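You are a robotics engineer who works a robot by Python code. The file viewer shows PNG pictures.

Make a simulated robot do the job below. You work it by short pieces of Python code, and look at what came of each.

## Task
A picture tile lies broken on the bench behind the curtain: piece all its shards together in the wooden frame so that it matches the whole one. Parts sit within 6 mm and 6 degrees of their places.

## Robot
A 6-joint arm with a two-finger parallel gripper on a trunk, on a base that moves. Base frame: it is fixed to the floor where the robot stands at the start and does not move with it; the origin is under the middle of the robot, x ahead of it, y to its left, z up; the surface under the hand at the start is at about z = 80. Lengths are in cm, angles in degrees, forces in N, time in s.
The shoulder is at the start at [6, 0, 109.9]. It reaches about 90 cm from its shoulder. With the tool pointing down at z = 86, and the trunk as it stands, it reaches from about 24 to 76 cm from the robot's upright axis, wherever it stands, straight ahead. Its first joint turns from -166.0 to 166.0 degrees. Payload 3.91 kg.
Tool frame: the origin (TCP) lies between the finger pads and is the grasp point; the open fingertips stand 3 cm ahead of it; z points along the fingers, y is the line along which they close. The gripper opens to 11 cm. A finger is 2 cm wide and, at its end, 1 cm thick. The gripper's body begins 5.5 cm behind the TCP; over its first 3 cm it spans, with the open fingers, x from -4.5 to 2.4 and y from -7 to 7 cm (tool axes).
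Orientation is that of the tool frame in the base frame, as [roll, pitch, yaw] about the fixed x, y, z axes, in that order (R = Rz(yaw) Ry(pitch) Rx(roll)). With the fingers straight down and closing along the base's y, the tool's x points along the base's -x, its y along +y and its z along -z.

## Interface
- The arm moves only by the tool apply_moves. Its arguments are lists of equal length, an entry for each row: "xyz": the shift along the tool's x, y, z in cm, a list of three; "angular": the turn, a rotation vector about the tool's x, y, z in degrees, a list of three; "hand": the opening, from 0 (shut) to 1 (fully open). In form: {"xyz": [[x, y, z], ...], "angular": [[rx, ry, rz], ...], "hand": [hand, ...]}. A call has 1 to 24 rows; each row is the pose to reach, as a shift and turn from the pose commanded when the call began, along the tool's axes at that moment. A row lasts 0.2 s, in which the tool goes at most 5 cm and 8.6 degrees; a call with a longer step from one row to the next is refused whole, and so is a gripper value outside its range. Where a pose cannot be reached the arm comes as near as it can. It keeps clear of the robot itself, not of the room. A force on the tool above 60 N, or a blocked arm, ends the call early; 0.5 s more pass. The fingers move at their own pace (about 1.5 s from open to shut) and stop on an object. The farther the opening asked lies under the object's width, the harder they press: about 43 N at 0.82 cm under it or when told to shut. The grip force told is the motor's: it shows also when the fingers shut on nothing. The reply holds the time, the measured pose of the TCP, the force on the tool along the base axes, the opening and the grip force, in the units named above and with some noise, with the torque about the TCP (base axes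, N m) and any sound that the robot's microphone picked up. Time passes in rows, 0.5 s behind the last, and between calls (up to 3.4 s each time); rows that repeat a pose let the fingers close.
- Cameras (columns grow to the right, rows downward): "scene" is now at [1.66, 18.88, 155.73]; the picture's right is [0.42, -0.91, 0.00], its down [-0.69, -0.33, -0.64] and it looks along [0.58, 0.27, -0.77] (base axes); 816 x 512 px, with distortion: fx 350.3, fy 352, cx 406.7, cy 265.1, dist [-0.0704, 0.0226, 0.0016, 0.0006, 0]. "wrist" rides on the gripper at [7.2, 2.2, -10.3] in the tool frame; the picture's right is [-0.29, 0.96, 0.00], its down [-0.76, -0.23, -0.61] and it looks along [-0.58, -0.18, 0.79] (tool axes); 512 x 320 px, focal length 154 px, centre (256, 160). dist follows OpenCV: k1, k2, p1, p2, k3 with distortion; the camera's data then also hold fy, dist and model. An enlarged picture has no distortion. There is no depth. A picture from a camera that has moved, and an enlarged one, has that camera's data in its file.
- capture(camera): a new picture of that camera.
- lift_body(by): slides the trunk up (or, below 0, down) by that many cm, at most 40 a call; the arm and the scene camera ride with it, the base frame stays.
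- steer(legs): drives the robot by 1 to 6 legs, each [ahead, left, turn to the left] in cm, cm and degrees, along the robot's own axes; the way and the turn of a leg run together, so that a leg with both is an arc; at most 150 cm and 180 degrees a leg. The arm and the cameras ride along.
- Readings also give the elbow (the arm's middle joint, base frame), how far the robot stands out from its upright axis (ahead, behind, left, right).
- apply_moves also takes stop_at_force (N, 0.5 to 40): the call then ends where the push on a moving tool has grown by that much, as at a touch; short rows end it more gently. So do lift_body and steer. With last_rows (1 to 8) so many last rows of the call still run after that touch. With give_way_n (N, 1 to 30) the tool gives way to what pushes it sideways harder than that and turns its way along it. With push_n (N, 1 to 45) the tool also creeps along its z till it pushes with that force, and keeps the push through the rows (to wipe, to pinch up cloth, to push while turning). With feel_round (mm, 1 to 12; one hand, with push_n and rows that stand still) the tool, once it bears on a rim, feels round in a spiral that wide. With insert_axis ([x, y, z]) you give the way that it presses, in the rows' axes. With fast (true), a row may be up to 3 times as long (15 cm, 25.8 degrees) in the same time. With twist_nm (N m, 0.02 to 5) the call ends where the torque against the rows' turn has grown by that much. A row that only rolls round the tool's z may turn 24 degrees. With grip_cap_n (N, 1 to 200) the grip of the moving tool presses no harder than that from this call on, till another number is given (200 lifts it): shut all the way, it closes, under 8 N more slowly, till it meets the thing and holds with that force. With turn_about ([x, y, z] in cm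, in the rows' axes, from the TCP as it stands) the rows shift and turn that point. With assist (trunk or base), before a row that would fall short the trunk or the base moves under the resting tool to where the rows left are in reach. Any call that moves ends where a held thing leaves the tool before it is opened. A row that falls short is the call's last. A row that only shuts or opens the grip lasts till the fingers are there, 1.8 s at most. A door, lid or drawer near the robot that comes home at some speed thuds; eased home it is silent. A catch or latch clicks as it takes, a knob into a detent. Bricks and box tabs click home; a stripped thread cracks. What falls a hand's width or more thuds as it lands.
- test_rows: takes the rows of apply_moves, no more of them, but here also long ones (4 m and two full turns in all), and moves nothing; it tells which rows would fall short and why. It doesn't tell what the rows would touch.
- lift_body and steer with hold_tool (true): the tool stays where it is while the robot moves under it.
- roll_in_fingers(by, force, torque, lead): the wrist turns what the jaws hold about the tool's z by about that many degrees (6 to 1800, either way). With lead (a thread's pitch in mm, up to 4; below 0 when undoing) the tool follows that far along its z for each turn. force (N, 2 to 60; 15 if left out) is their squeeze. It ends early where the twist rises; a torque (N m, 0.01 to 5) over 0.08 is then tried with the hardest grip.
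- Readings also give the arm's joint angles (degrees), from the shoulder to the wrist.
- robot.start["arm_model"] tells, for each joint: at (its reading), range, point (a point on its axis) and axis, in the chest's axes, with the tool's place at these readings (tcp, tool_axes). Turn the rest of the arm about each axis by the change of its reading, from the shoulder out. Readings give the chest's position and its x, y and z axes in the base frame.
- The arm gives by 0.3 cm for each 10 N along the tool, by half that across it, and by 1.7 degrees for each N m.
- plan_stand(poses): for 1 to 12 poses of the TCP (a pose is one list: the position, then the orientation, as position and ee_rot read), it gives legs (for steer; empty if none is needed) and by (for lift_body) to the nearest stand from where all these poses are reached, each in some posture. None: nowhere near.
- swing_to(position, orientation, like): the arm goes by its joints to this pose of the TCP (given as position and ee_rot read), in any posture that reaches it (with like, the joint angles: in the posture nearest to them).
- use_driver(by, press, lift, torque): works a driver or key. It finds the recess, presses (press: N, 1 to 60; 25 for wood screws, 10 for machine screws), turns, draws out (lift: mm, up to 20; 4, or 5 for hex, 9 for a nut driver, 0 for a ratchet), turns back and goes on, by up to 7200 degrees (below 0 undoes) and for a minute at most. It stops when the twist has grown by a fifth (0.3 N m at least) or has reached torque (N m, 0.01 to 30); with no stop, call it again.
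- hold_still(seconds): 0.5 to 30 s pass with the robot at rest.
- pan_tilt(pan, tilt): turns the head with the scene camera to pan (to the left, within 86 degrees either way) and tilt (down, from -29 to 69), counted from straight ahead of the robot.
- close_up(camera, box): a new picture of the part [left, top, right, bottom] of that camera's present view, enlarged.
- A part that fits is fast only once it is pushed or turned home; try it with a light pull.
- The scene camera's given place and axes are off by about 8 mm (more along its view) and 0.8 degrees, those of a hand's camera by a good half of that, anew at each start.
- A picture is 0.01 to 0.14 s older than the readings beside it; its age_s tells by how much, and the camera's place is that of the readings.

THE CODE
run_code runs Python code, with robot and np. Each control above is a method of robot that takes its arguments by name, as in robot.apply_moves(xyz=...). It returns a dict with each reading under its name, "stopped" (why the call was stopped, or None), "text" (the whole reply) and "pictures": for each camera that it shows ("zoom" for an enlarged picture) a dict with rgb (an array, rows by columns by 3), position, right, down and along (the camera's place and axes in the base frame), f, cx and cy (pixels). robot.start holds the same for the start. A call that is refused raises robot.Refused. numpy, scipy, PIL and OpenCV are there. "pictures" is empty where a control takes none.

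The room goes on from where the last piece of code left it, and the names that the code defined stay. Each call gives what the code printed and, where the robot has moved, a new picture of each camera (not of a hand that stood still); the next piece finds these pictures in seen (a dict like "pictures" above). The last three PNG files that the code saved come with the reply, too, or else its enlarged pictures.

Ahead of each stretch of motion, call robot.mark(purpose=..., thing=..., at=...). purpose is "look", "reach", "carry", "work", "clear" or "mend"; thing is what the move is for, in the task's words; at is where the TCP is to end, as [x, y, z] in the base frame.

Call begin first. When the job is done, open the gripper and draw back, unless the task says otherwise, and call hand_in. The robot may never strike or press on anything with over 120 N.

Request:
begin()

```text
The code runs in /workdir/runs/start0.
time_s: 0.0
position: [45.96, -8.07, 110.78]
ee_rot: [-180.0, -0.1, 180.0]
contact_force: [-0.3, -0.1, 0.0]
wrist_torque: [0.01, 0.0, 0.07]
gripper_width: 11.0
grasp_force: 0.0
joint angles: [11.6, 20.3, 0.0, 88.5, 0.0, 71.2, -11.6]
elbow: [15.51, -1.94, 144.86]
trunk travel left (down, up): [-53.9, 5.1]
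robot x, y, heading: [-0.44, 0.4, -0.0]
stands out: [50.5, 29.6, 29.6, 29.6]
chest position: [0.01, -0.01, 109.85]
chest axes: [[1.0, 0.0, -0.0005], [0.0, 1.0, -0.0003], [0.0005, 0.0003, 1.0]]
head pan, tilt: [25.1, 50.0]
at 0 s; pictures: scene, wrist
```

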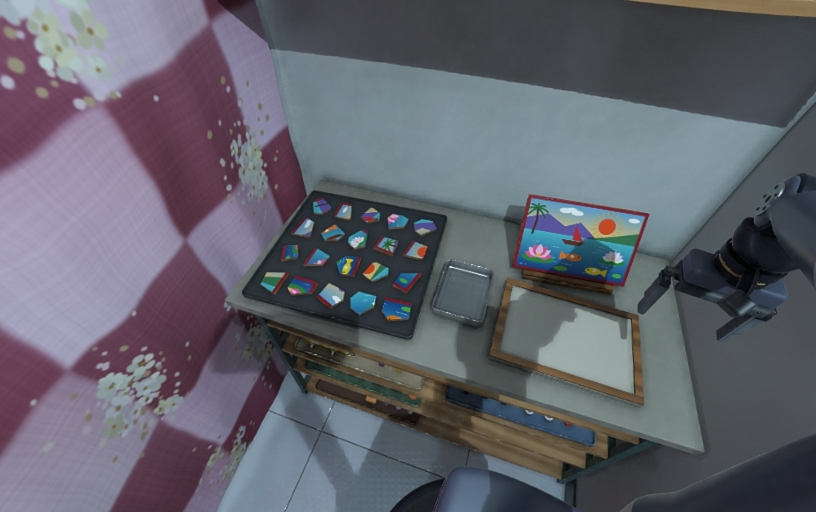

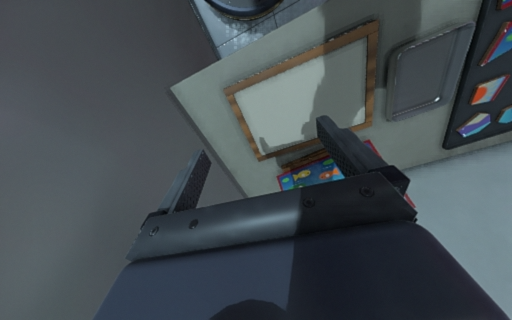

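```python
import json, os
from PIL import Image
print({k:(v if k not in('pictures',) else None) for k,v in robot.start.items()})
for c,p in robot.start['pictures'].items():
    print(c,{k:v for k,v in p.items() if k!='rgb'})
r=robot.close_up(camera='scene',box=[235,175,455,345])
print(r['text']); z1=r['pictures']['zoom']; print({k:v for k,v in z1.items() if k!='rgb'}, z1['rgb'].shape)
r=robot.close_up(camera='scene',box=[500,185,660,300]); z2=r['pictures']['zoom']
r=robot.close_up(camera='scene',box=[470,265,670,415]); z3=r['pictures']['zoom']
```

```text
{'stopped': None, 'text': 'time_s: 0.0\nposition: [45.96, -8.07, 110.78]\nee_rot: [-180.0, -0.1, 180.0]\ncontact_force: [-0.3, -0.1, 0.0]\nwrist_torque: [0.01, 0.0, 0.07]\ngripper_width: 11.0\ngrasp_force: 0.0\njoint angles: [11.6, 20.3, 0.0, 88.5, 0.0, 71.2, -11.6]\nelbow: [15.51, -1.94, 144.86]\ntrunk travel left (down, up): [-53.9, 5.1]\nrobot x, y, heading: [-0.44, 0.4, -0.0]\nstands out: [50.5, 29.6, 29.6, 29.6]\nchest position: [0.01, -0.01, 109.85]\nchest axes: [[1.0, 0.0, -0.0005], [0.0, 1.0, -0.0003], [0.0005, 0.0003, 1.0]]\nhead pan, tilt: [25.1, 50.0]', 'time_s': 0.0, 'position': [45.96, -8.07, 110.78], 'ee_rot': [-180.0, -0.1, 180.0], 'contact_force': [-0.3, -0.1, 0.0], 'wrist_torque': [0.01, 0.0, 0.07], 'gripper_width': 11.0, 'grasp_force': 0.0, 'joint angles': [11.6, 20.3, 0.0, 88.5, 0.0, 71.2, -11.6], 'elbow': [15.51, -1.94, 144.86], 'trunk travel left (down, up)': [-53.9, 5.1], 'robot x, y, heading': [-0.44, 0.4, -0.0], 'stands out': [50.5, 29.6, 29.6, 29.6], 'chest position': [0.01, -0.01, 109.85], 'chest axes': [[1.0, 0.0, -0.0005], [0.0, 1.0, -0.0003], [0.0005, 0.0003, 1.0]], 'head pan, tilt': [25.1, 50.0], 'pictures': None, 'arm_model': {'at': [11.56, 20.33, 0.0, 88.52, -0.01, 71.16, -11.56], 'range':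 [[-164.0, 164.0], [-84.0, 118.0], [0.0, 0.0], [2.0, 152.0], [-164.0, 164.0], [-115.0, 115.0], [-172.0, 172.0]], 'point': [[5.95, -0.03, -16.54], [5.94, -0.03, 0.02], [9.65, -0.8, 10.26], [15.56, -2.01, 35.2], [24.58, -3.86, 28.89], [45.77, -8.19, 21.52], [45.77, -8.19, 14.52]], 'axis': [[0.0005, 0.0003, -1.0], [0.2004, 0.9797, 0.0004], [0.0, 0.0, 0.0], [0.2004, 0.9797, 0.0004], [0.9274, -0.1896, -0.3225], [0.2004, 0.9797, 0.0003], [0.0005, 0.0002, -1.0]], 'slides': [False, False, False, False, False, False, False], 'tcp': [45.78, -8.18, 1.02], 'tool_axes': [[-1.0, -0.0001, -0.0005], [-0.0001, 1.0, 0.0002], [0.0005, 0.0002, -1.0]]}}
scene {'position': array([  1.66,  18.88, 155.73]), 'right': array([ 0.4241, -0.9056,  0.    ]), 'down': array([-0.6945, -0.3252, -0.6418]), 'along': array([ 0.5812,  0.2721, -0.7669]), 'f': 350.3, 'cx': 406.7, 'cy': 265.1, 'fy': 352.0, 'dist': array([-0.0704,  0.0226,  0.0016,  0.0006,  0.    ]), 'model': 'radial', 'age_s': 0.052}
wrist {'position': array([ 38.88,  -5.92, 121.12]), 'right': array([2.909e-01, 9.568e-01, 6.000e-04]), 'down': array([ 0.7602, -0.2315,  0.6071]), 'along': array([ 0.5809, -0.1762, -0.7947]), 'f': 154.3, 'cx': 256.0, 'cy': 160.0, 'age_s': 0.028}
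2.95 times; it has an f, cx and cy of its own
{'position': array([  1.66,  18.88, 155.73]), 'right': array([ 0.4241, -0.9056,  0.    ]), 'down': array([-0.6945, -0.3252, -0.6418]), 'along': array([ 0.5812,  0.2721, -0.7669]), 'f': 1034.3, 'cx': 595.3, 'cy': 271.2, 'age_s': 0.052} (510, 816, 3)
at 0 s; pictures: 002_zoom.png, 003_zoom.png, 004_zoom.png
```

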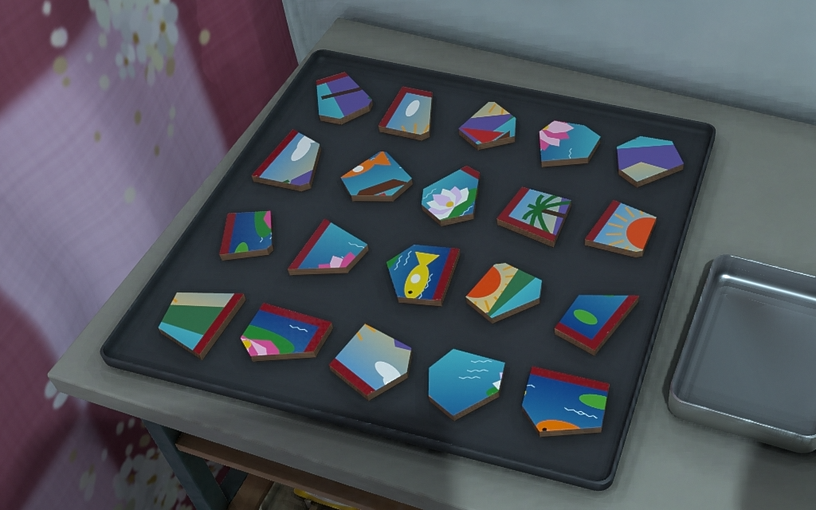

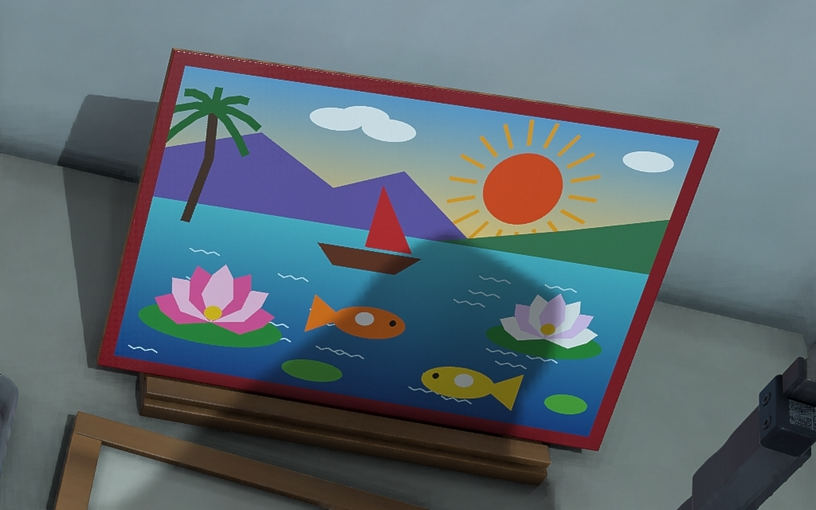

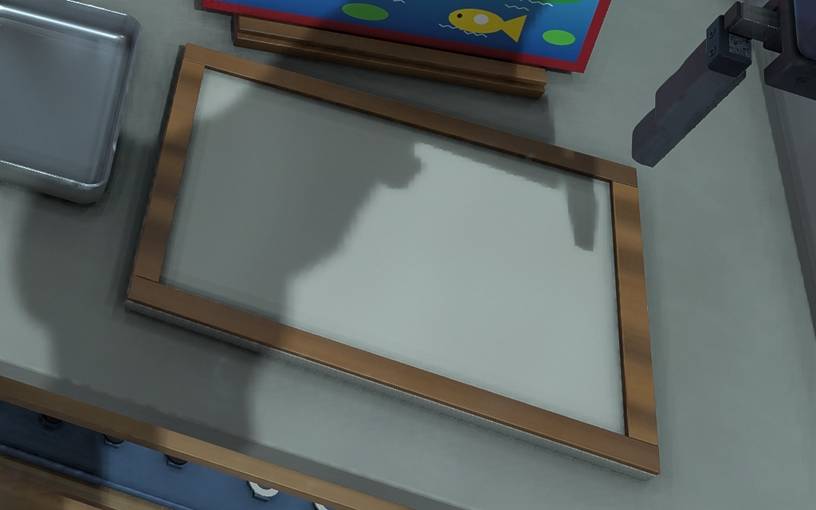

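```python
import cv2, pickle
def proj(p,P):
    P=np.asarray(P,float); d=P-p['position']
    x=d@p['right']; y=d@p['down']; z=d@p['along']
    x=x/z; y=y/z
    if 'dist' in p and p.get('dist') is not None:
        k1,k2,p1,p2,k3=p['dist']; r2=x*x+y*y; g=1+k1*r2+k2*r2*r2+k3*r2**3
        x,y=x*g+2*p1*x*y+p2*(r2+2*x*x), y*g+p1*(r2+2*y*y)+2*p2*x*y
    return np.stack([p['f']*x+p['cx'],p.get('fy',p['f'])*y+p['cy']],-1)
def ray(p,uv):
    uv=np.asarray(uv,float)
    x=(uv[...,0]-p['cx'])/p['f']; y=(uv[...,1]-p['cy'])/p.get('fy',p['f'])
    if p.get('dist') is not None:
        k1,k2,p1,p2,k3=p['dist']; x0,y0=x.copy(),y.copy()
        for _ in range(20):
            r2=x*x+y*y; g=1+k1*r2+k2*r2*r2+k3*r2**3
            x=(x0-2*p1*x*y-p2*(r2+2*x*x))/g; y=(y0-p1*(r2+2*y*y)-2*p2*x*y)/g
    return x[...,None]*p['right']+y[...,None]*p['down']+p['along']
def unp(p,uv,z):
    d=ray(p,uv); t=(z-p['position'][2])/d[...,2]
    return p['position']+t[...,None]*d
def topview(pics,x0,x1,y0,y1,z,s):
    # picture: up = +x, right = -y
    H=int((x1-x0)*s); W=int((y1-y0)*s)
    v,u=np.mgrid[0:H,0:W]
    P=np.stack([x1-(v+.5)/s,y1-(u+.5)/s,np.full(u.shape,z,float)],-1)
    out=np.zeros((H,W,3)); wt=np.zeros((H,W))
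    for p in pics:
        uv=proj(p,P).astype(np.float32); h,w=p['rgb'].shape[:2]
        m=np.minimum(np.minimum(uv[...,0],w-1-uv[...,0]),np.minimum(uv[...,1],h-1-uv[...,1])).clip(0,40)
        m=m*(((P-p['position'])@p['along'])>0)
        im=cv2.remap(p['rgb'],uv[...,0],uv[...,1],cv2.INTER_CUBIC)
        out+=im*m[...,None]; wt+=m
    return (out/np.maximum(wt,1e-6)[...,None]).clip(0,255).astype(np.uint8)
def zoomgrid(x0,y0,x1,y1,nx,ny):
    out=[]
    for j in range(ny):
        for i in range(nx):
            a=x0+(x1-136-x0)*(i/(nx-1) if nx>1 else .5); b=y0+(y1-85-y0)*(j/(ny-1) if ny>1 else .5)
            r=robot.close_up(camera='scene',box=[int(a),int(b),int(a)+136,int(b)+85]); out.append(r['pictures']['zoom'])
    print(r['text'])
    return out
ZS=zoomgrid(238,185,452,342,2,3)
ZM=zoomgrid(505,188,655,296,2,2)
ZF=zoomgrid(480,272,655,412,2,2)
print([ (round(p['f']),p['rgb'].shape) for p in ZS+ZM+ZF])
Image.fromarray(topview(ZS,25,80,20,80,81,18)).save('top_sh.png')
Image.fromarray(topview([robot.start['pictures']['scene']],10,90,-40,90,80,8)).save('top_all.png')
Image.fromarray(ZS[2]['rgb']).save('z.png')
```

```text
5.96 times; it has an f, cx and cy of its own
5.69 times; it has an f, cx and cy of its own
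5.65 times; it has an f, cx and cy of its own
[(2049, (510, 816, 3)), (2085, (510, 816, 3)), (2056, (510, 816, 3)), (2090, (510, 816, 3)), (2053, (510, 816, 3)), (2089, (510, 816, 3)), (2001, (510, 816, 3)), (1989, (510, 816, 3)), (2007, (510, 816, 3)), (1994, (510, 816, 3)), (2026, (510, 816, 3)), (1991, (510, 816, 3)), (2011, (510, 816, 3)), (1978, (510, 816, 3))]
at 0 s; pictures: top_sh.png, top_all.png, z.png
```

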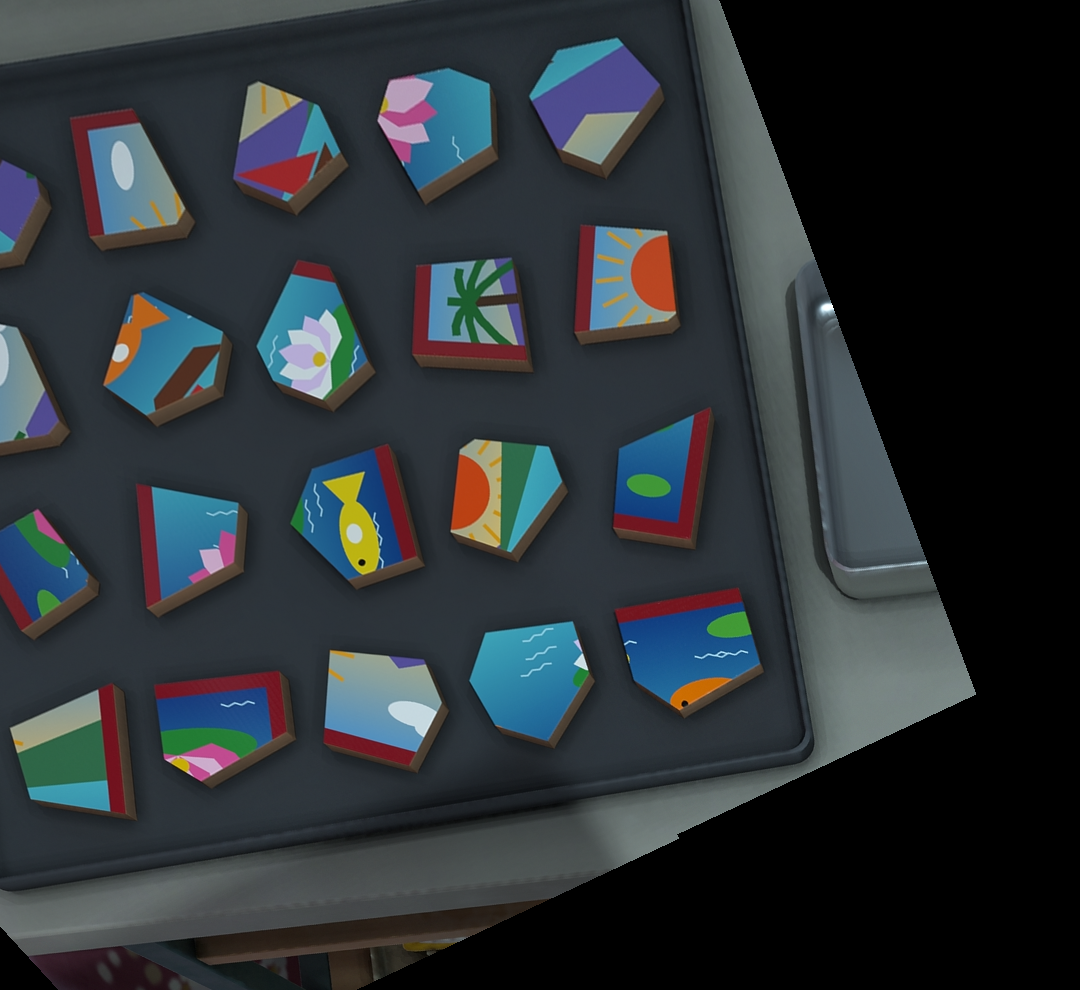

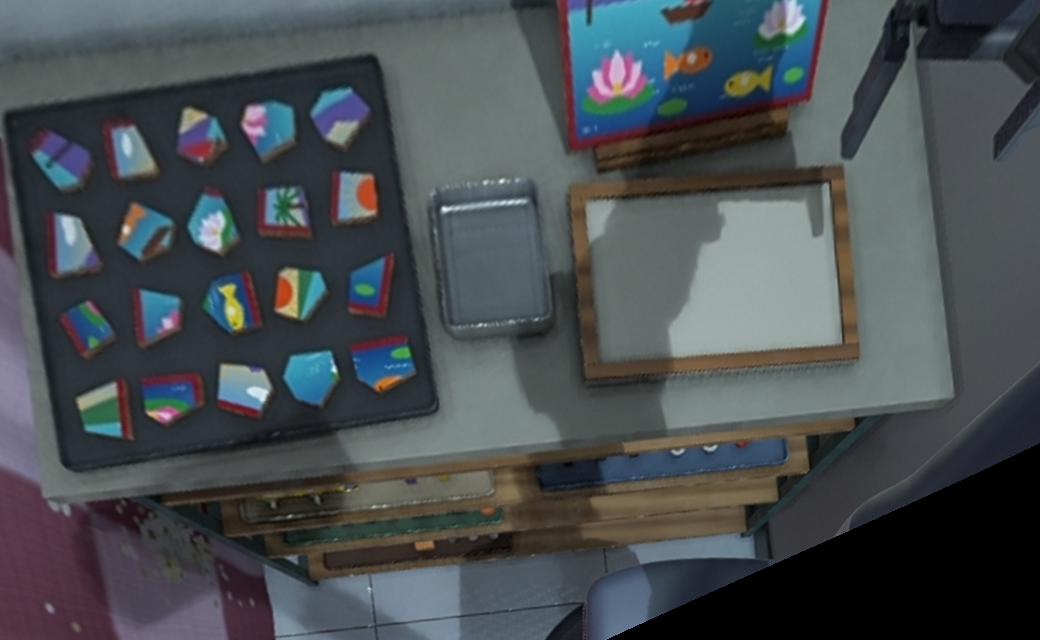

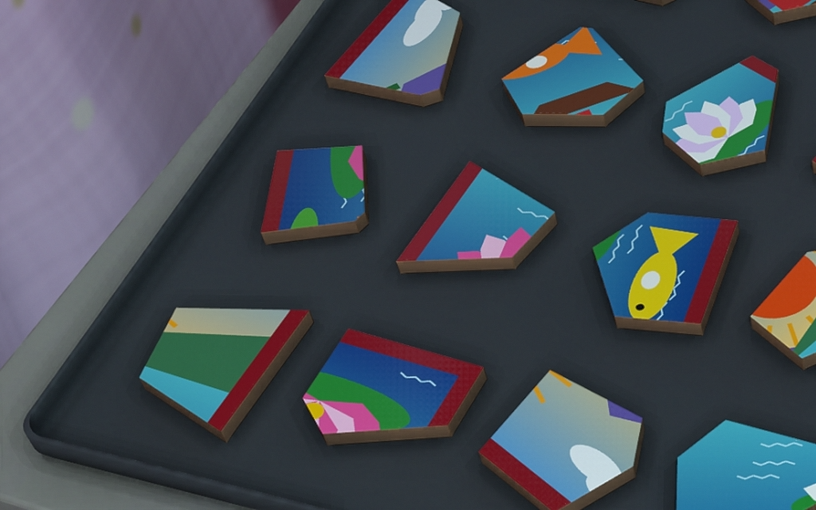

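```python
S0=robot.start['pictures']['scene']; W0=robot.start['pictures']['wrist']
# virtual pinhole mosaic of zooms (same centre)
def mosaic(pics,f,ref=None,box=None):
    p0=pics[0]
    ext=[]
    for p in pics:
        h,w=p['rgb'].shape[:2]
        ext.append([(0-p['cx'])/p['f'],(0-p['cy'])/p['f'],(w-1-p['cx'])/p['f'],(h-1-p['cy'])/p['f']])
    ext=np.array(ext); a,b=ext[:,0].min(),ext[:,1].min(); c,d=ext[:,2].max(),ext[:,3].max()
    W=int((c-a)*f); H=int((d-b)*f); cx=-a*f; cy=-b*f
    v,u=np.mgrid[0:H,0:W]; out=np.zeros((H,W,3),np.float32); wt=np.zeros((H,W),np.float32)
    for p in pics:
        h,w=p['rgb'].shape[:2]
        uu=((u-cx)/f*p['f']+p['cx']).astype(np.float32); vv=((v-cy)/f*p['f']+p['cy']).astype(np.float32)
        m=np.minimum(np.minimum(uu,w-1-uu),np.minimum(vv,h-1-vv)).clip(0,40)
        out+=cv2.remap(p['rgb'],uu,vv,cv2.INTER_CUBIC)*m[...,None]; wt+=m
    q={k:p0[k] for k in('position','right','down','along')}
    q.update(f=f,cx=cx,cy=cy,rgb=(out/np.maximum(wt,1e-6)[...,None]).clip(0,255).astype(np.uint8))
    return q
MS=mosaic(ZS,2080); MM=mosaic(ZM,2000); MF=mosaic(ZF,2000)
Image.fromarray(MS['rgb']).save('ms.png');Image.fromarray(MM['rgb']).save('mm.png');Image.fromarray(MF['rgb']).save('mf.png')
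print(MS['rgb'].shape,MM['rgb'].shape,MF['rgb'].shape)
for uv in [(305,392),(576,503),(226,303),(705,452),(320,180),(676,262)]:
    print(uv,unp(S0,uv,0).round(1),unp(S0,uv,80).round(1))
```

```text
(950, 1291, 3) (646, 901, 3) (834, 1050, 3)
(305, 392) [33.2 84.2  0. ] [17.  50.6 80. ]
(576, 503) [ 41.  -33.6   0. ] [20.8 -6.6 80. ]
(226, 303) [ 54.2 151.5   0. ] [27.2 83.4 80. ]
(705, 452) [ 81.3 -80.6   0. ] [ 40.4 -29.5  80. ]
(320, 180) [166.2 166.4   0. ] [81.7 90.6 80. ]
(676, 262) [191.3 -72.3   0. ] [ 93.9 -25.5  80. ]
at 0 s; pictures: ms.png, mm.png, mf.png
```

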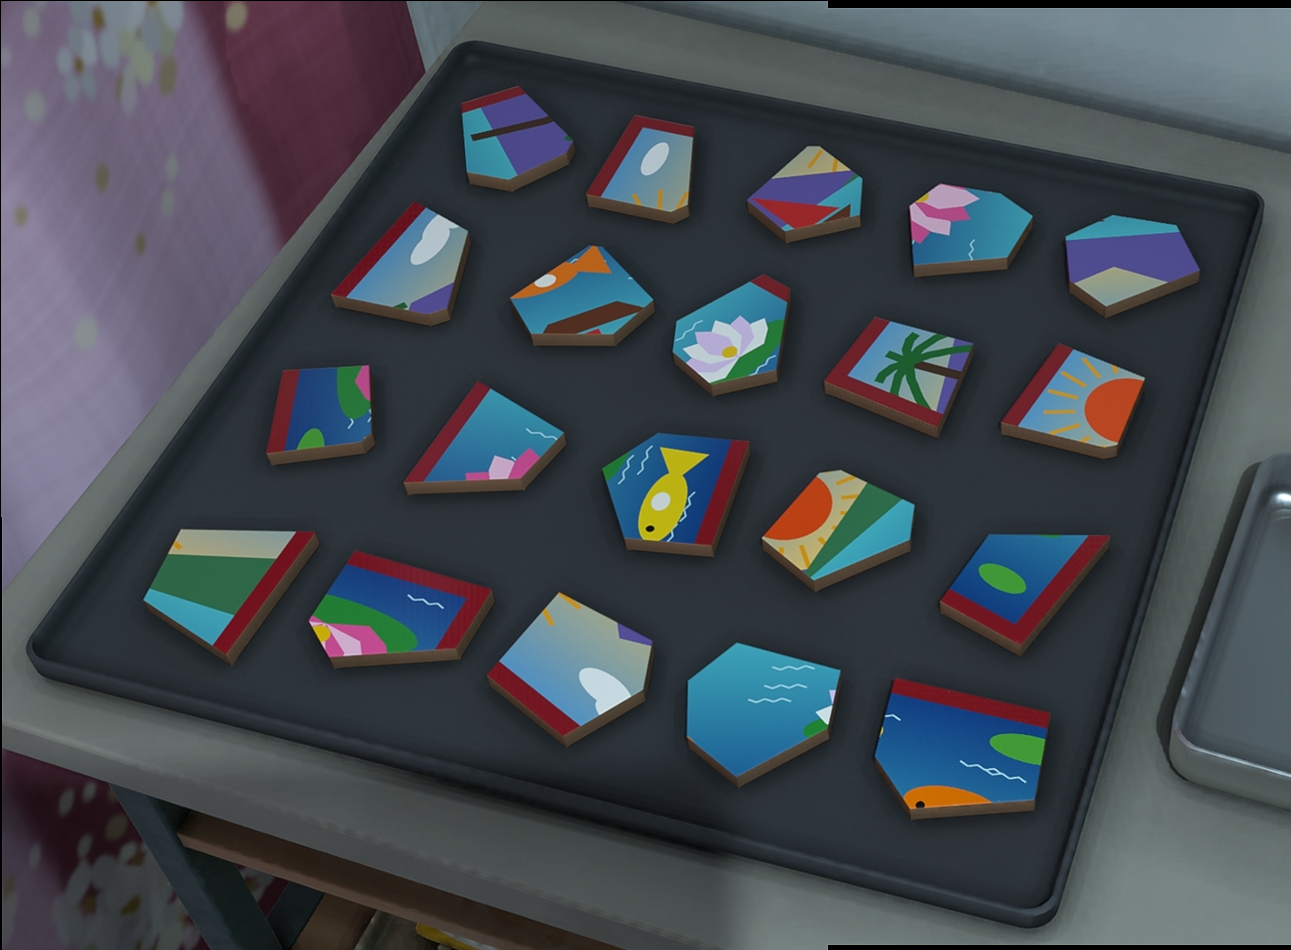

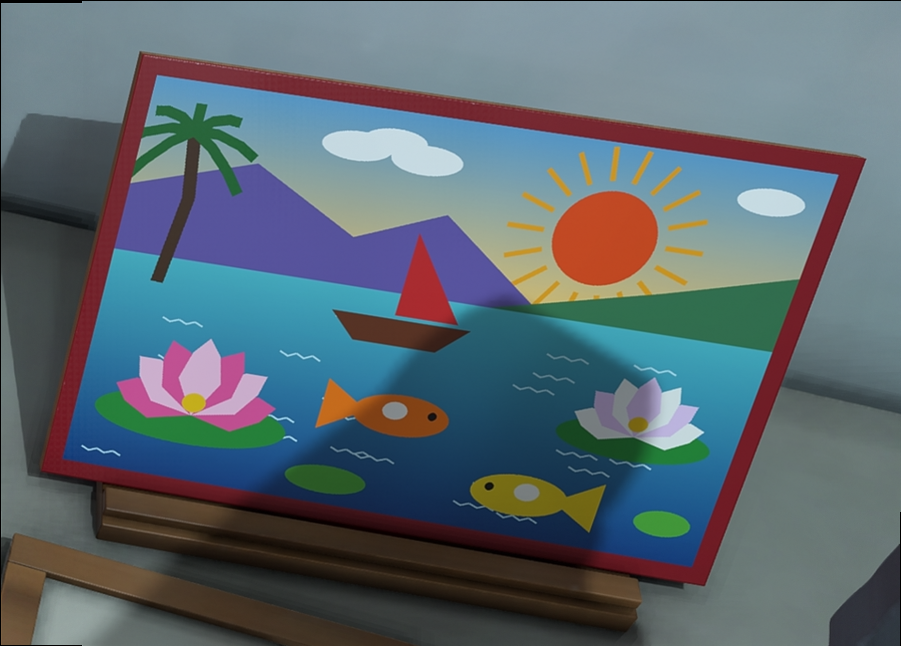

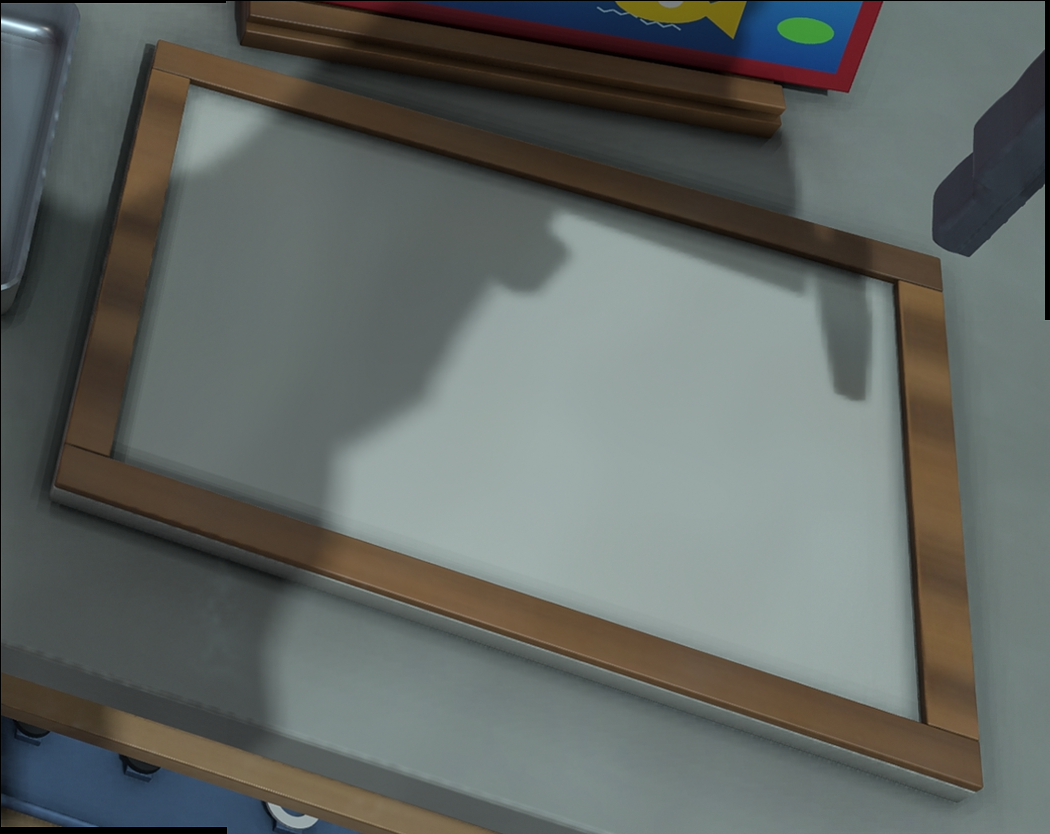

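```python
from scipy import ndimage as ndi, optimize as opt
from PIL import ImageDraw
C0={1:[(461,101),(519,86),(573,138),(570,152),(512,179),(468,171)],
2:[(636,115),(694,126),(689,204),(676,210),(587,194)],
3:[(808,146),(821,146),(862,177),(861,214),(786,231),(748,199)],
4:[(940,184),(1000,193),(1032,216),(1007,258),(914,265),(909,205)],
5:[(1065,240),(1113,215),(1177,224),(1199,270),(1108,305),(1070,280)],
6:[(415,202),(469,230),(448,308),(432,313),(332,295)],
7:[(591,246),(599,246),(654,298),(615,334),(533,334),(510,298)],
8:[(764,275),(790,288),(778,370),(714,384),(673,351),(676,319)],
9:[(876,317),(974,343),(938,425),(824,380)],
10:[(1060,343),(1145,377),(1117,444),(1105,448),(1001,422)],
11:[(283,370),(369,365),(373,434),(365,442),(267,453)],
12:[(478,381),(565,432),(525,477),(404,482)],
13:[(658,433),(749,441),(712,545),(626,539),(602,468)],
14:[(822,473),(840,470),(914,503),(911,540),(815,581),(762,538)],
15:[(987,534),(1110,535),(1021,644),(940,601)],
16:[(180,529),(317,532),(228,653),(143,599)],
17:[(354,550),(493,589),(458,648),(332,657),(308,620)],
18:[(559,592),(653,640),(645,691),(567,735),(487,675)],
19:[(737,642),(841,670),(829,729),(738,777),(687,738),(688,681)],
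20:[(895,678),(1050,712),(1035,801),(911,810),(875,757)]}
def samp(img,uv):
    uv=np.asarray(uv,np.float32); sh=uv.shape[:-1]
    o=np.stack([ndi.map_coordinates(img[...,c].astype(np.float32) if img.dtype!=np.float32 else img[...,c],[uv[...,1].ravel(),uv[...,0].ravel()],order=1,mode='nearest') for c in range(3)],-1)
    return o.reshape(sh+(3,))
def fit_edge(img,a,b,w=3.0,trim=0.12):
    a=np.array(a,float);b=np.array(b,float);L=np.linalg.norm(b-a);t=(b-a)/L;n=np.array([t[1],-t[0]])
    s=np.linspace(trim*L+.5,(1-trim)*L-.5,max(5,int(L)));o=np.arange(-w-1,w+1.01,.25)
    pr=samp(img,a+s[:,None,None]*t+o[None,:,None]*n)
    g=np.linalg.norm(ndi.gaussian_filter1d(pr,2.5,axis=1,order=1,mode='nearest'),axis=2)
    g[:,:4]=0;g[:,-4:]=0
    k=g.argmax(1); off=[];
    for i,kk in enumerate(k):
        lo,hi=max(kk-4,0),kk+5; ww=g[i,lo:hi]**2; off.append((ww*o[lo:hi]).sum()/max(ww.sum(),1e-9))
    off=np.array(off); wt=np.ones_like(off)
    A=np.c_[np.ones_like(s),s-L/2]
    for _ in range(8):
        c=np.linalg.solve((A*wt[:,None]).T@A+np.diag([1e-6,3.]),(A*wt[:,None]).T@off); r=off-A@c; wt=1/(1+(r/.3)**2)
    return a+n*(c[0]-c[1]*L/2), b+n*(c[0]+c[1]*L/2), np.median(abs(r))
def isect(l1,l2):
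    a,b=l1[:2];c,d=l2[:2]; t=np.linalg.solve(np.c_[b-a,c-d],c-a); return a+t[0]*(b-a)
def refine_poly(img,C,w=3,it=2):
    C=np.array(C,float)
    for k in range(it):
        ls=[fit_edge(img,C[i],C[(i+1)%len(C)],w if k==0 else 2) for i in range(len(C))]
        C=np.array([isect(ls[i-1],ls[i]) for i in range(len(C))])
    return C
imf=MS['rgb'].astype(np.float32)
C1={k:refine_poly(imf,v) for k,v in C0.items()}
def sheet(img,polys,S=3,sz=200,nc=5,name='sheet.png'):
    ks=list(polys); nr=(len(ks)+nc-1)//nc; out=np.zeros((nr*sz*S,nc*sz*S,3),np.uint8)
    for i,k in enumerate(ks):
        c=(polys[k].min(0)+polys[k].max(0))/2-sz/2
        M=np.array([[S,0,-c[0]*S],[0,S,-c[1]*S]],float)
        t=cv2.warpAffine(img,M,(sz*S,sz*S),flags=cv2.INTER_CUBIC)
        for q in polys[k]: cv2.circle(t,tuple(np.round((q-c)*S*16).astype(int)),32,(255,255,0),1,cv2.LINE_AA,4)
        cv2.putText(t,str(k),(5,25),0,.8,(255,255,255),2)
        out[i//nc*sz*S:(i//nc+1)*sz*S,i%nc*sz*S:(i%nc+1)*sz*S]=t
    Image.fromarray(out).save(name)
sheet(MS['rgb'],C1,S=2,sz=190)
imm=MM['rgb'].astype(np.float32)
Min=refine_poly(imm,[(157,75),(839,175),(691,567),(63,458)])
Mout=refine_poly(imm,[(143,55),(865,159),(706,585),(43,470)],w=2)
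print(Min,Mout)
# plane of the model from its right angles
def rect_from(p,Q):
    R=ray(p,Q); t=np.linalg.solve(np.c_[R[1],-R[2],R[3]],R[0]); P=np.array([R[0],R[1]*t[0],R[2]*t[1],R[3]*t[2]])
    a=P[1]-P[0];b=P[3]-P[0]; return np.linalg.norm(a)/np.linalg.norm(b),np.degrees(np.arccos(a@b/np.linalg.norm(a)/np.linalg.norm(b)))
print(rect_from(MM,Min),rect_from(MM,Mout))
def area(P): return .5*np.sum(P[:,0]*np.roll(P[:,1],-1)-P[:,1]*np.roll(P[:,0],-1))
PW={k:unp(MS,v,81.3)[:,:2] for k,v in C1.items()}
print(sum(abs(area(v)) for v in PW.values()))
```

```text
[[156.49098392  74.46532888]
 [838.37596603 174.070247  ]
 [691.58456131 566.83680599]
 [ 61.57580527 458.63010582]] [[144.26766087  51.87317633]
 [866.57859873 156.49294132]
 [704.55863821 585.51994348]
 [ 39.54604132 470.18737484]]
(np.float64(1.5444056135147797), np.float64(90.03247938122203)) (np.float64(1.5016078973681246), np.float64(90.57138544325878))
602.0257980304447
at 0 s; pictures: sheet.png
```

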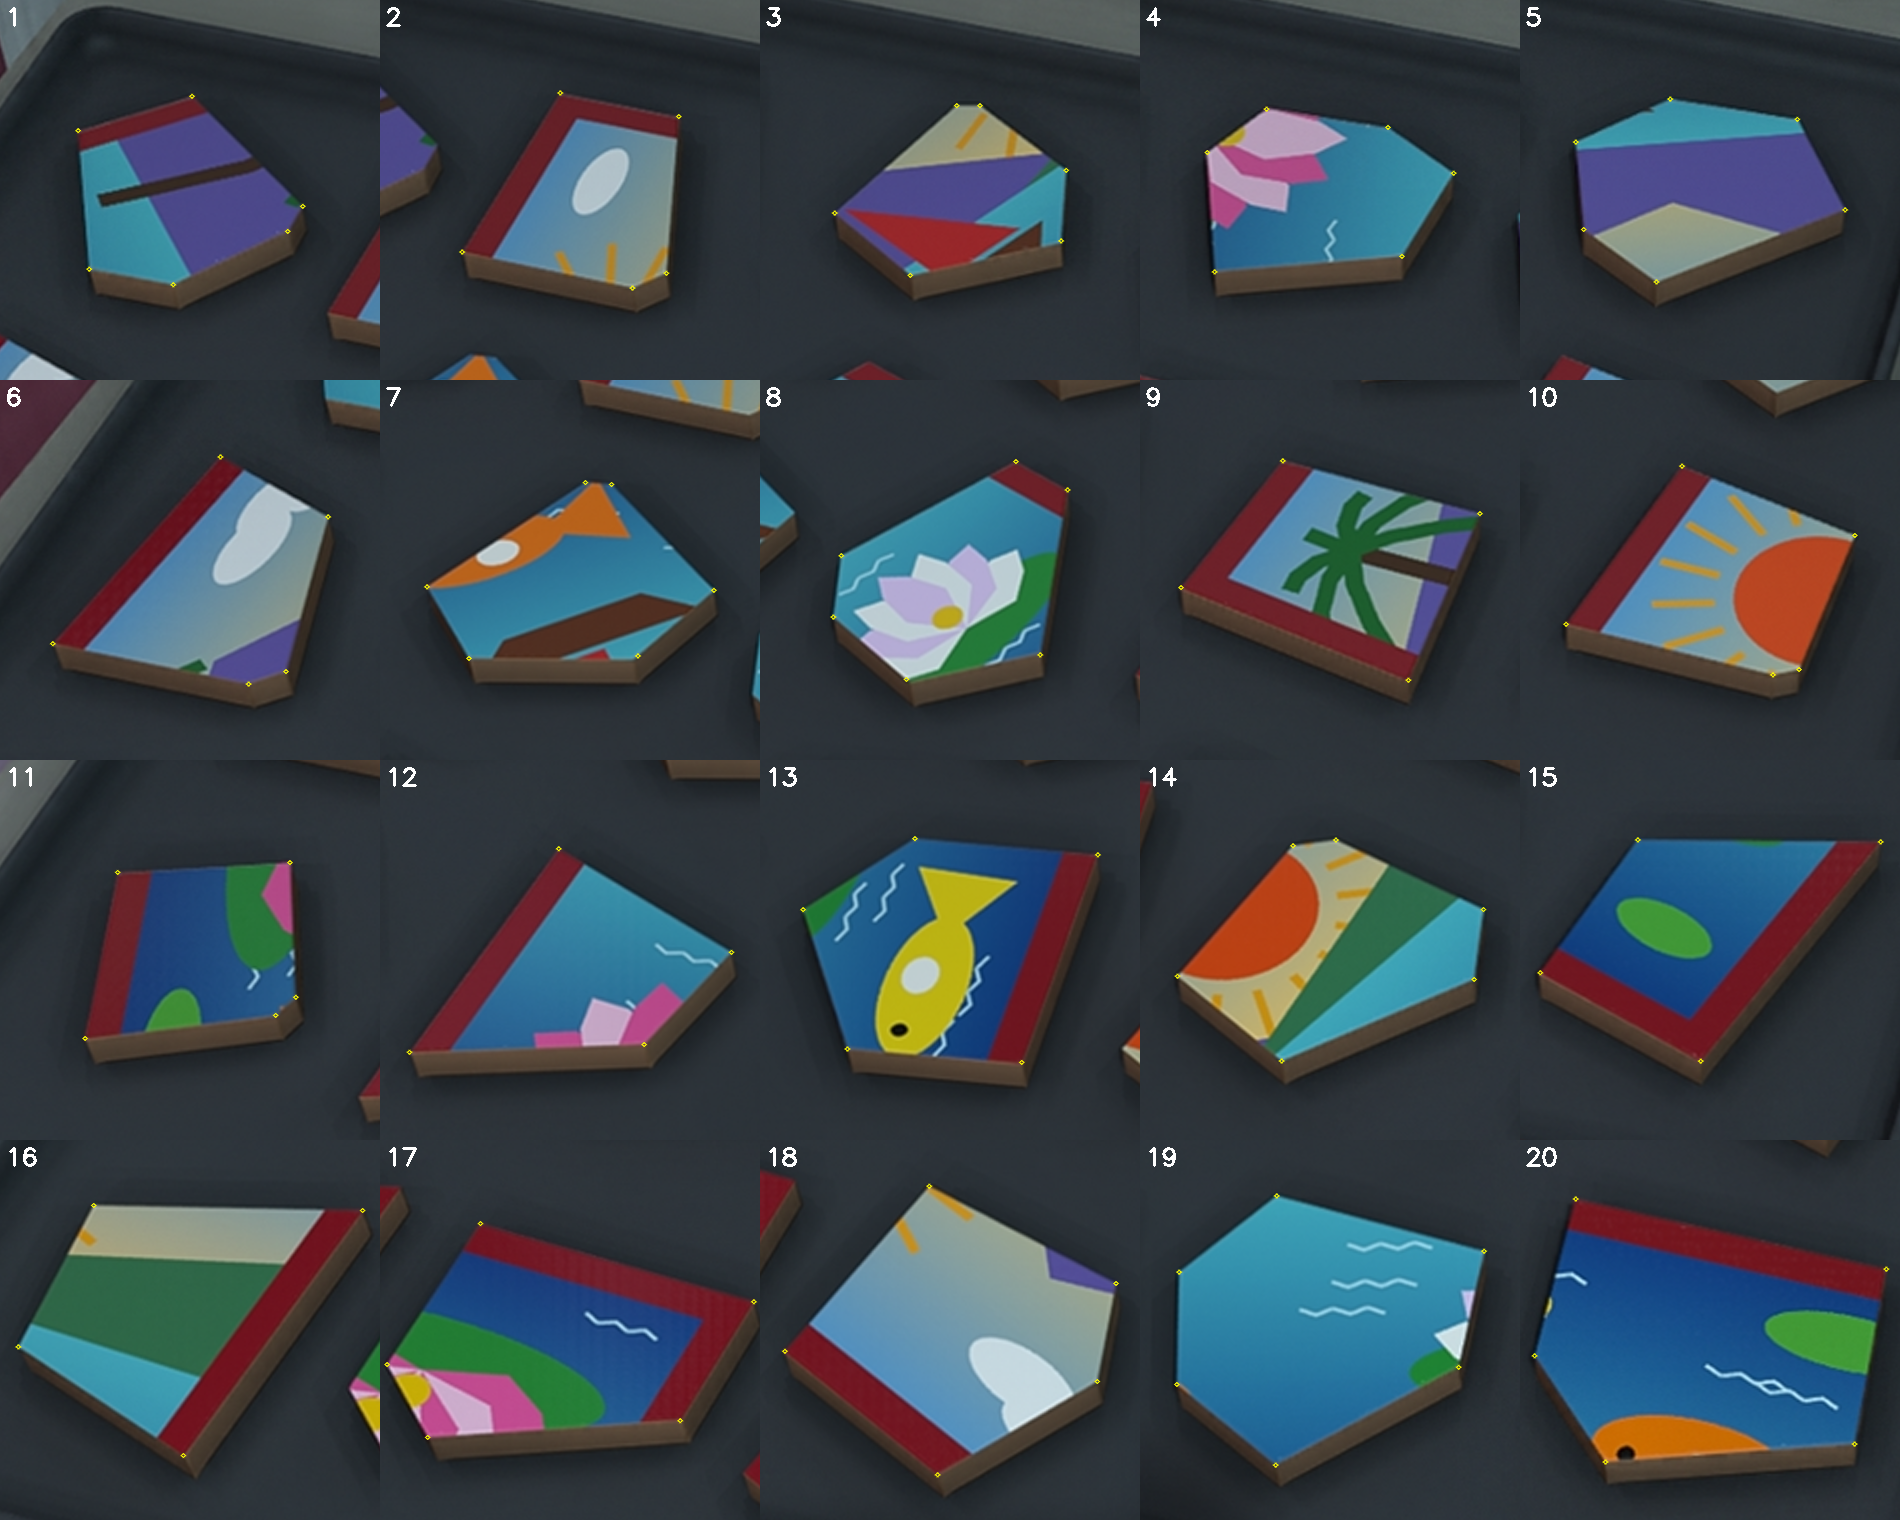

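```python
TW,TH,BD=30.,20.,0.816
s=30
def t2p(P,s=30,m=1): P=np.asarray(P,float); return np.stack([(P[...,0]+TW/2+m)*s,(TH/2+m-P[...,1])*s],-1)
inn=np.array([[-TW/2+BD,TH/2-BD],[TW/2-BD,TH/2-BD],[TW/2-BD,-TH/2+BD],[-TW/2+BD,-TH/2+BD]])
Hm=cv2.getPerspectiveTransform(Min.astype(np.float32),t2p(inn).astype(np.float32))
MOD=cv2.warpPerspective(MM['rgb'],Hm,(int((TW+2)*s),int((TH+2)*s)),flags=cv2.INTER_CUBIC)
Image.fromarray(MOD).save('mod.png')
def chroma(im):
    im=im.astype(np.float32)+8; return im/im.sum(-1,keepdims=True)
def cen(P):
    Q=np.roll(P,-1,0); c=P[:,0]*Q[:,1]-P[:,1]*Q[:,0]; return ((P+Q)*c[:,None]).sum(0)/(3*c.sum())
def R2(a): c,s_=np.cos(a),np.sin(a); return np.array([[c,-s_],[s_,c]])
def inside(P,pts):
    sg=np.sign(area(P)); d=np.full(pts.shape[:-1],1e9)
    for i in range(len(P)):
        e=P[(i+1)%len(P)]-P[i]; e=e/np.linalg.norm(e); q=pts-P[i]
        d=np.minimum(d,sg*(e[0]*q[...,1]-e[1]*q[...,0]))
    return d
ZT=81.3
modc=chroma(MOD); msc=chroma(MS['rgb'])
sm=8; mods=cv2.resize(modc,None,fx=sm/s,fy=sm/s,interpolation=cv2.INTER_AREA); pad=40
modp=cv2.copyMakeBorder(mods,pad,pad,pad,pad,cv2.BORDER_CONSTANT,value=(0.33,0.33,0.33))
msb=cv2.GaussianBlur(msc,(0,0),1.0)
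POSE={}
for k,P in PW.items():
    c=cen(P); best=[]
    v,u=np.mgrid[-40:41,-40:41]; T=np.stack([u/sm,-v/sm],-1)
    for a in np.radians(np.arange(0,360,3)):
        Wp=T@R2(a).T+c   # tile offset -> world
        m=(inside(P,Wp)>.12).astype(np.float32)
        uv=proj(MS,np.concatenate([Wp,np.full(u.shape+(1,),ZT)],-1)).astype(np.float32)
        t=cv2.remap(msb,uv[...,0],uv[...,1],cv2.INTER_LINEAR)
        r=cv2.matchTemplate(modp,t,cv2.TM_SQDIFF,mask=np.repeat(m[...,None],3,2))/m.sum()
        j,i=np.unravel_index(r.argmin(),r.shape); best.append((r.min(),a,(i+.5)/sm-1-TW/2,TH/2+1-(j+.5)/sm))
    b=min(best); POSE[k]=np.array(b[1:]); print(k,round(b[0],5),np.degrees(b[1]).round(),np.round(b[2:],2))
def assemble(POSE,PW,pic,z,sc=1,s=40):
    H=int((TH+2)*s);W=int((TW+2)*s); v,u=np.mgrid[0:H,0:W]; T=np.stack([u/s-1-TW/2,TH/2+1-v/s],-1); out=np.zeros((H,W,3),np.uint8)
    for k,P in PW.items():
        a,x,y=POSE[k]; Wp=sc*(T-[x,y])@R2(a).T+cen(P); m=inside(P,Wp)>0
        uv=proj(pic,np.concatenate([Wp,np.full(u.shape+(1,),z)],-1)).astype(np.float32)
        out[m]=cv2.remap(pic['rgb'],uv[...,0],uv[...,1],cv2.INTER_LINEAR)[m]
    for k in PW: cv2.putText(out,str(k),tuple((t2p(POSE[k][1:],s)-[10,-8]).astype(int)),0,.8,(0,0,0),2)
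    return out
Image.fromarray(assemble(POSE,PW,MS,ZT)).save('asm.png')
```

```text
1 0.0006 231.0 [-11.31   1.94]
2 0.00063 9.0 [11.44  7.69]
3 0.00106 342.0 [1.06 2.19]
4 0.00032 201.0 [-6.94 -2.81]
5 0.00021 123.0 [-5.06  2.81]
6 0.00201 3.0 [-6.44  7.56]
7 0.00228 144.0 [-1.56 -2.31]
8 0.0008 348.0 [11.19 -2.31]
9 0.00143 357.0 [-12.44   7.06]
10 0.00131 357.0 [5.56 7.44]
11 0.00104 210.0 [-5.44 -7.81]
12 0.00073 276.0 [-12.69  -2.94]
13 0.00556 15.0 [ 7.31 -7.31]
14 0.00075 345.0 [6.81 2.31]
15 0.00139 261.0 [12.94 -6.94]
16 0.00118 276.0 [12.56  2.81]
17 0.00141 96.0 [-11.31  -7.69]
18 0.00111 75.0 [-0.06  7.19]
19 0.00109 297.0 [ 4.69 -2.44]
20 0.00719 99.0 [ 0.56 -7.44]
at 0 s; pictures: mod.png, asm.png
```

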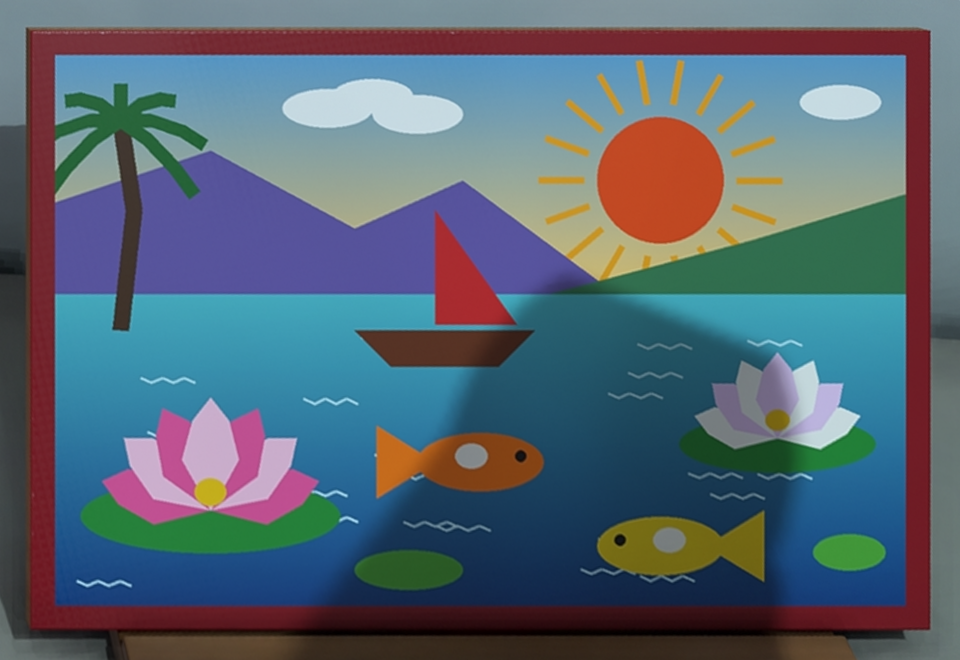

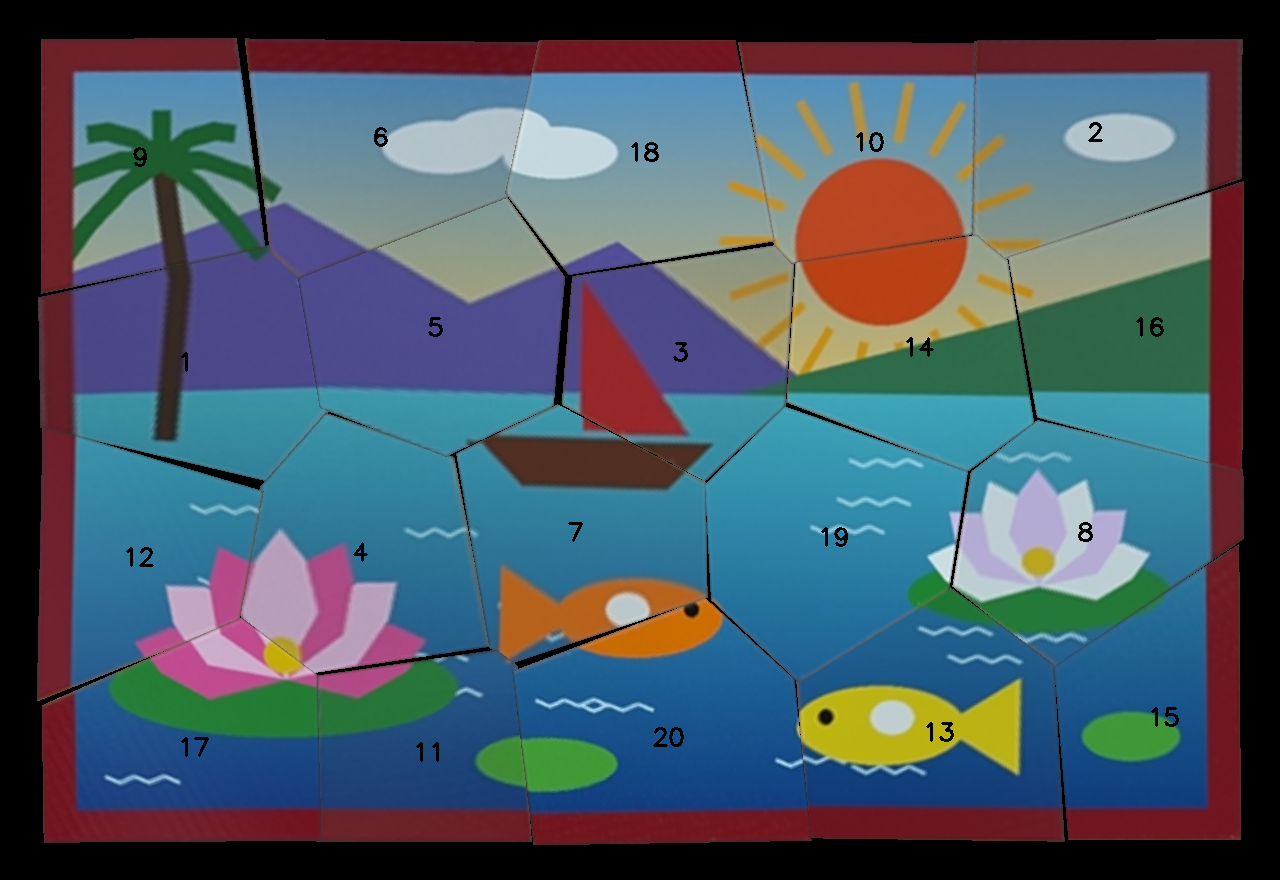

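```python
from scipy.spatial.transform import Rotation as Rot
def rotcam(p,rv,dp=(0,0,0)):
    q=dict(p); R=Rot.from_rotvec(rv).as_matrix()
    for k in('right','down','along'): q[k]=R@p[k]
    q['position']=p['position']+np.array(dp); return q
def lg(im): 
    return np.log(im.astype(np.float32)+15)
modl=cv2.GaussianBlur(MOD.astype(np.float32),(0,0),1.6); msl=cv2.GaussianBlur(MS['rgb'].astype(np.float32),(0,0),1.0)
AFF={}
for k,P in PW.items():
    c=cen(P); v,u=np.mgrid[-5:5:.06,-5:5:.06]; Wp=np.stack([u,v],-1).reshape(-1,2)+c; Wp=Wp[inside(P,Wp)>.2]
    col=samp(msl,proj(MS,np.c_[Wp,np.full(len(Wp),ZT)])); D=Wp-c
    ch=chroma(col)
    def res(x):
        T=(D@R2(x[0]))/x[3]+x[1:3]; m=samp(modl,t2p(T))
        r=chroma(m)-ch; r=r-np.median(r,0)
        l=np.log(m.sum(1)+24)-np.log(col.sum(1)+24); l=l-np.median(l)
        return np.r_[r.ravel(),0.15*l if k not in(7,20,13,19,8,3) else 0*l]
    o=opt.least_squares(res,np.r_[POSE[k],1.0],loss='soft_l1',f_scale=.01,diff_step=None,x_scale=[.01,.05,.05,.01],jac=lambda x:np.stack([(res(x+d)-res(x-d))/(2*d.sum()) for d in np.diag([.002,.01,.01,.002])],1))
    AFF[k]=o.x; print(k,np.degrees(o.x[0]).round(1),o.x[1:].round(3),c.round(1))
```

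```text
1 232.4 [-11.393   1.887   1.025] [68.9 81.2]
2 9.4 [11.457  7.713  1.019] [70. 73.]
3 341.2 [1.019 2.226 1.007] [71.8 64.2]
4 201.2 [-6.949 -2.856  1.012] [72.9 55.6]
5 121.2 [-4.943  2.769  1.004] [74.3 47. ]
6 2.2 [-6.588  7.617  1.022] [58.3 80.1]
7 142.5 [-1.598 -2.332  1.015] [60.  70.8]
8 348.7 [11.135 -2.3    1.013] [61.2 62.5]
9 357.0 [-12.46    7.056   1.009] [62.5 53.8]
10 356.6 [5.547 7.5   1.007] [64.3 45.3]
11 209.7 [-5.511 -7.799  1.02 ] [48.3 78. ]
12 274.8 [-12.709  -2.921   1.014] [49.9 69.6]
13 14.5 [ 7.311 -7.358  1.013] [51.2 60. ]
14 344.2 [6.8   2.355 1.005] [52.5 52. ]
15 261.5 [12.967 -6.948  1.007] [53.2 43.1]
16 275.7 [12.537  2.803  1.012] [38.  75.6]
17 96.6 [-11.415  -7.667   1.013] [39.8 67.6]
18 75.1 [-0.09   7.199  1.004] [40.7 58.8]
19 297.7 [ 4.682 -2.375  1.005] [42.2 50.4]
20 100.0 [ 0.557 -7.368  0.999] [44.  41.7]
at 0 s; pictures: none, as the robot has not moved
```

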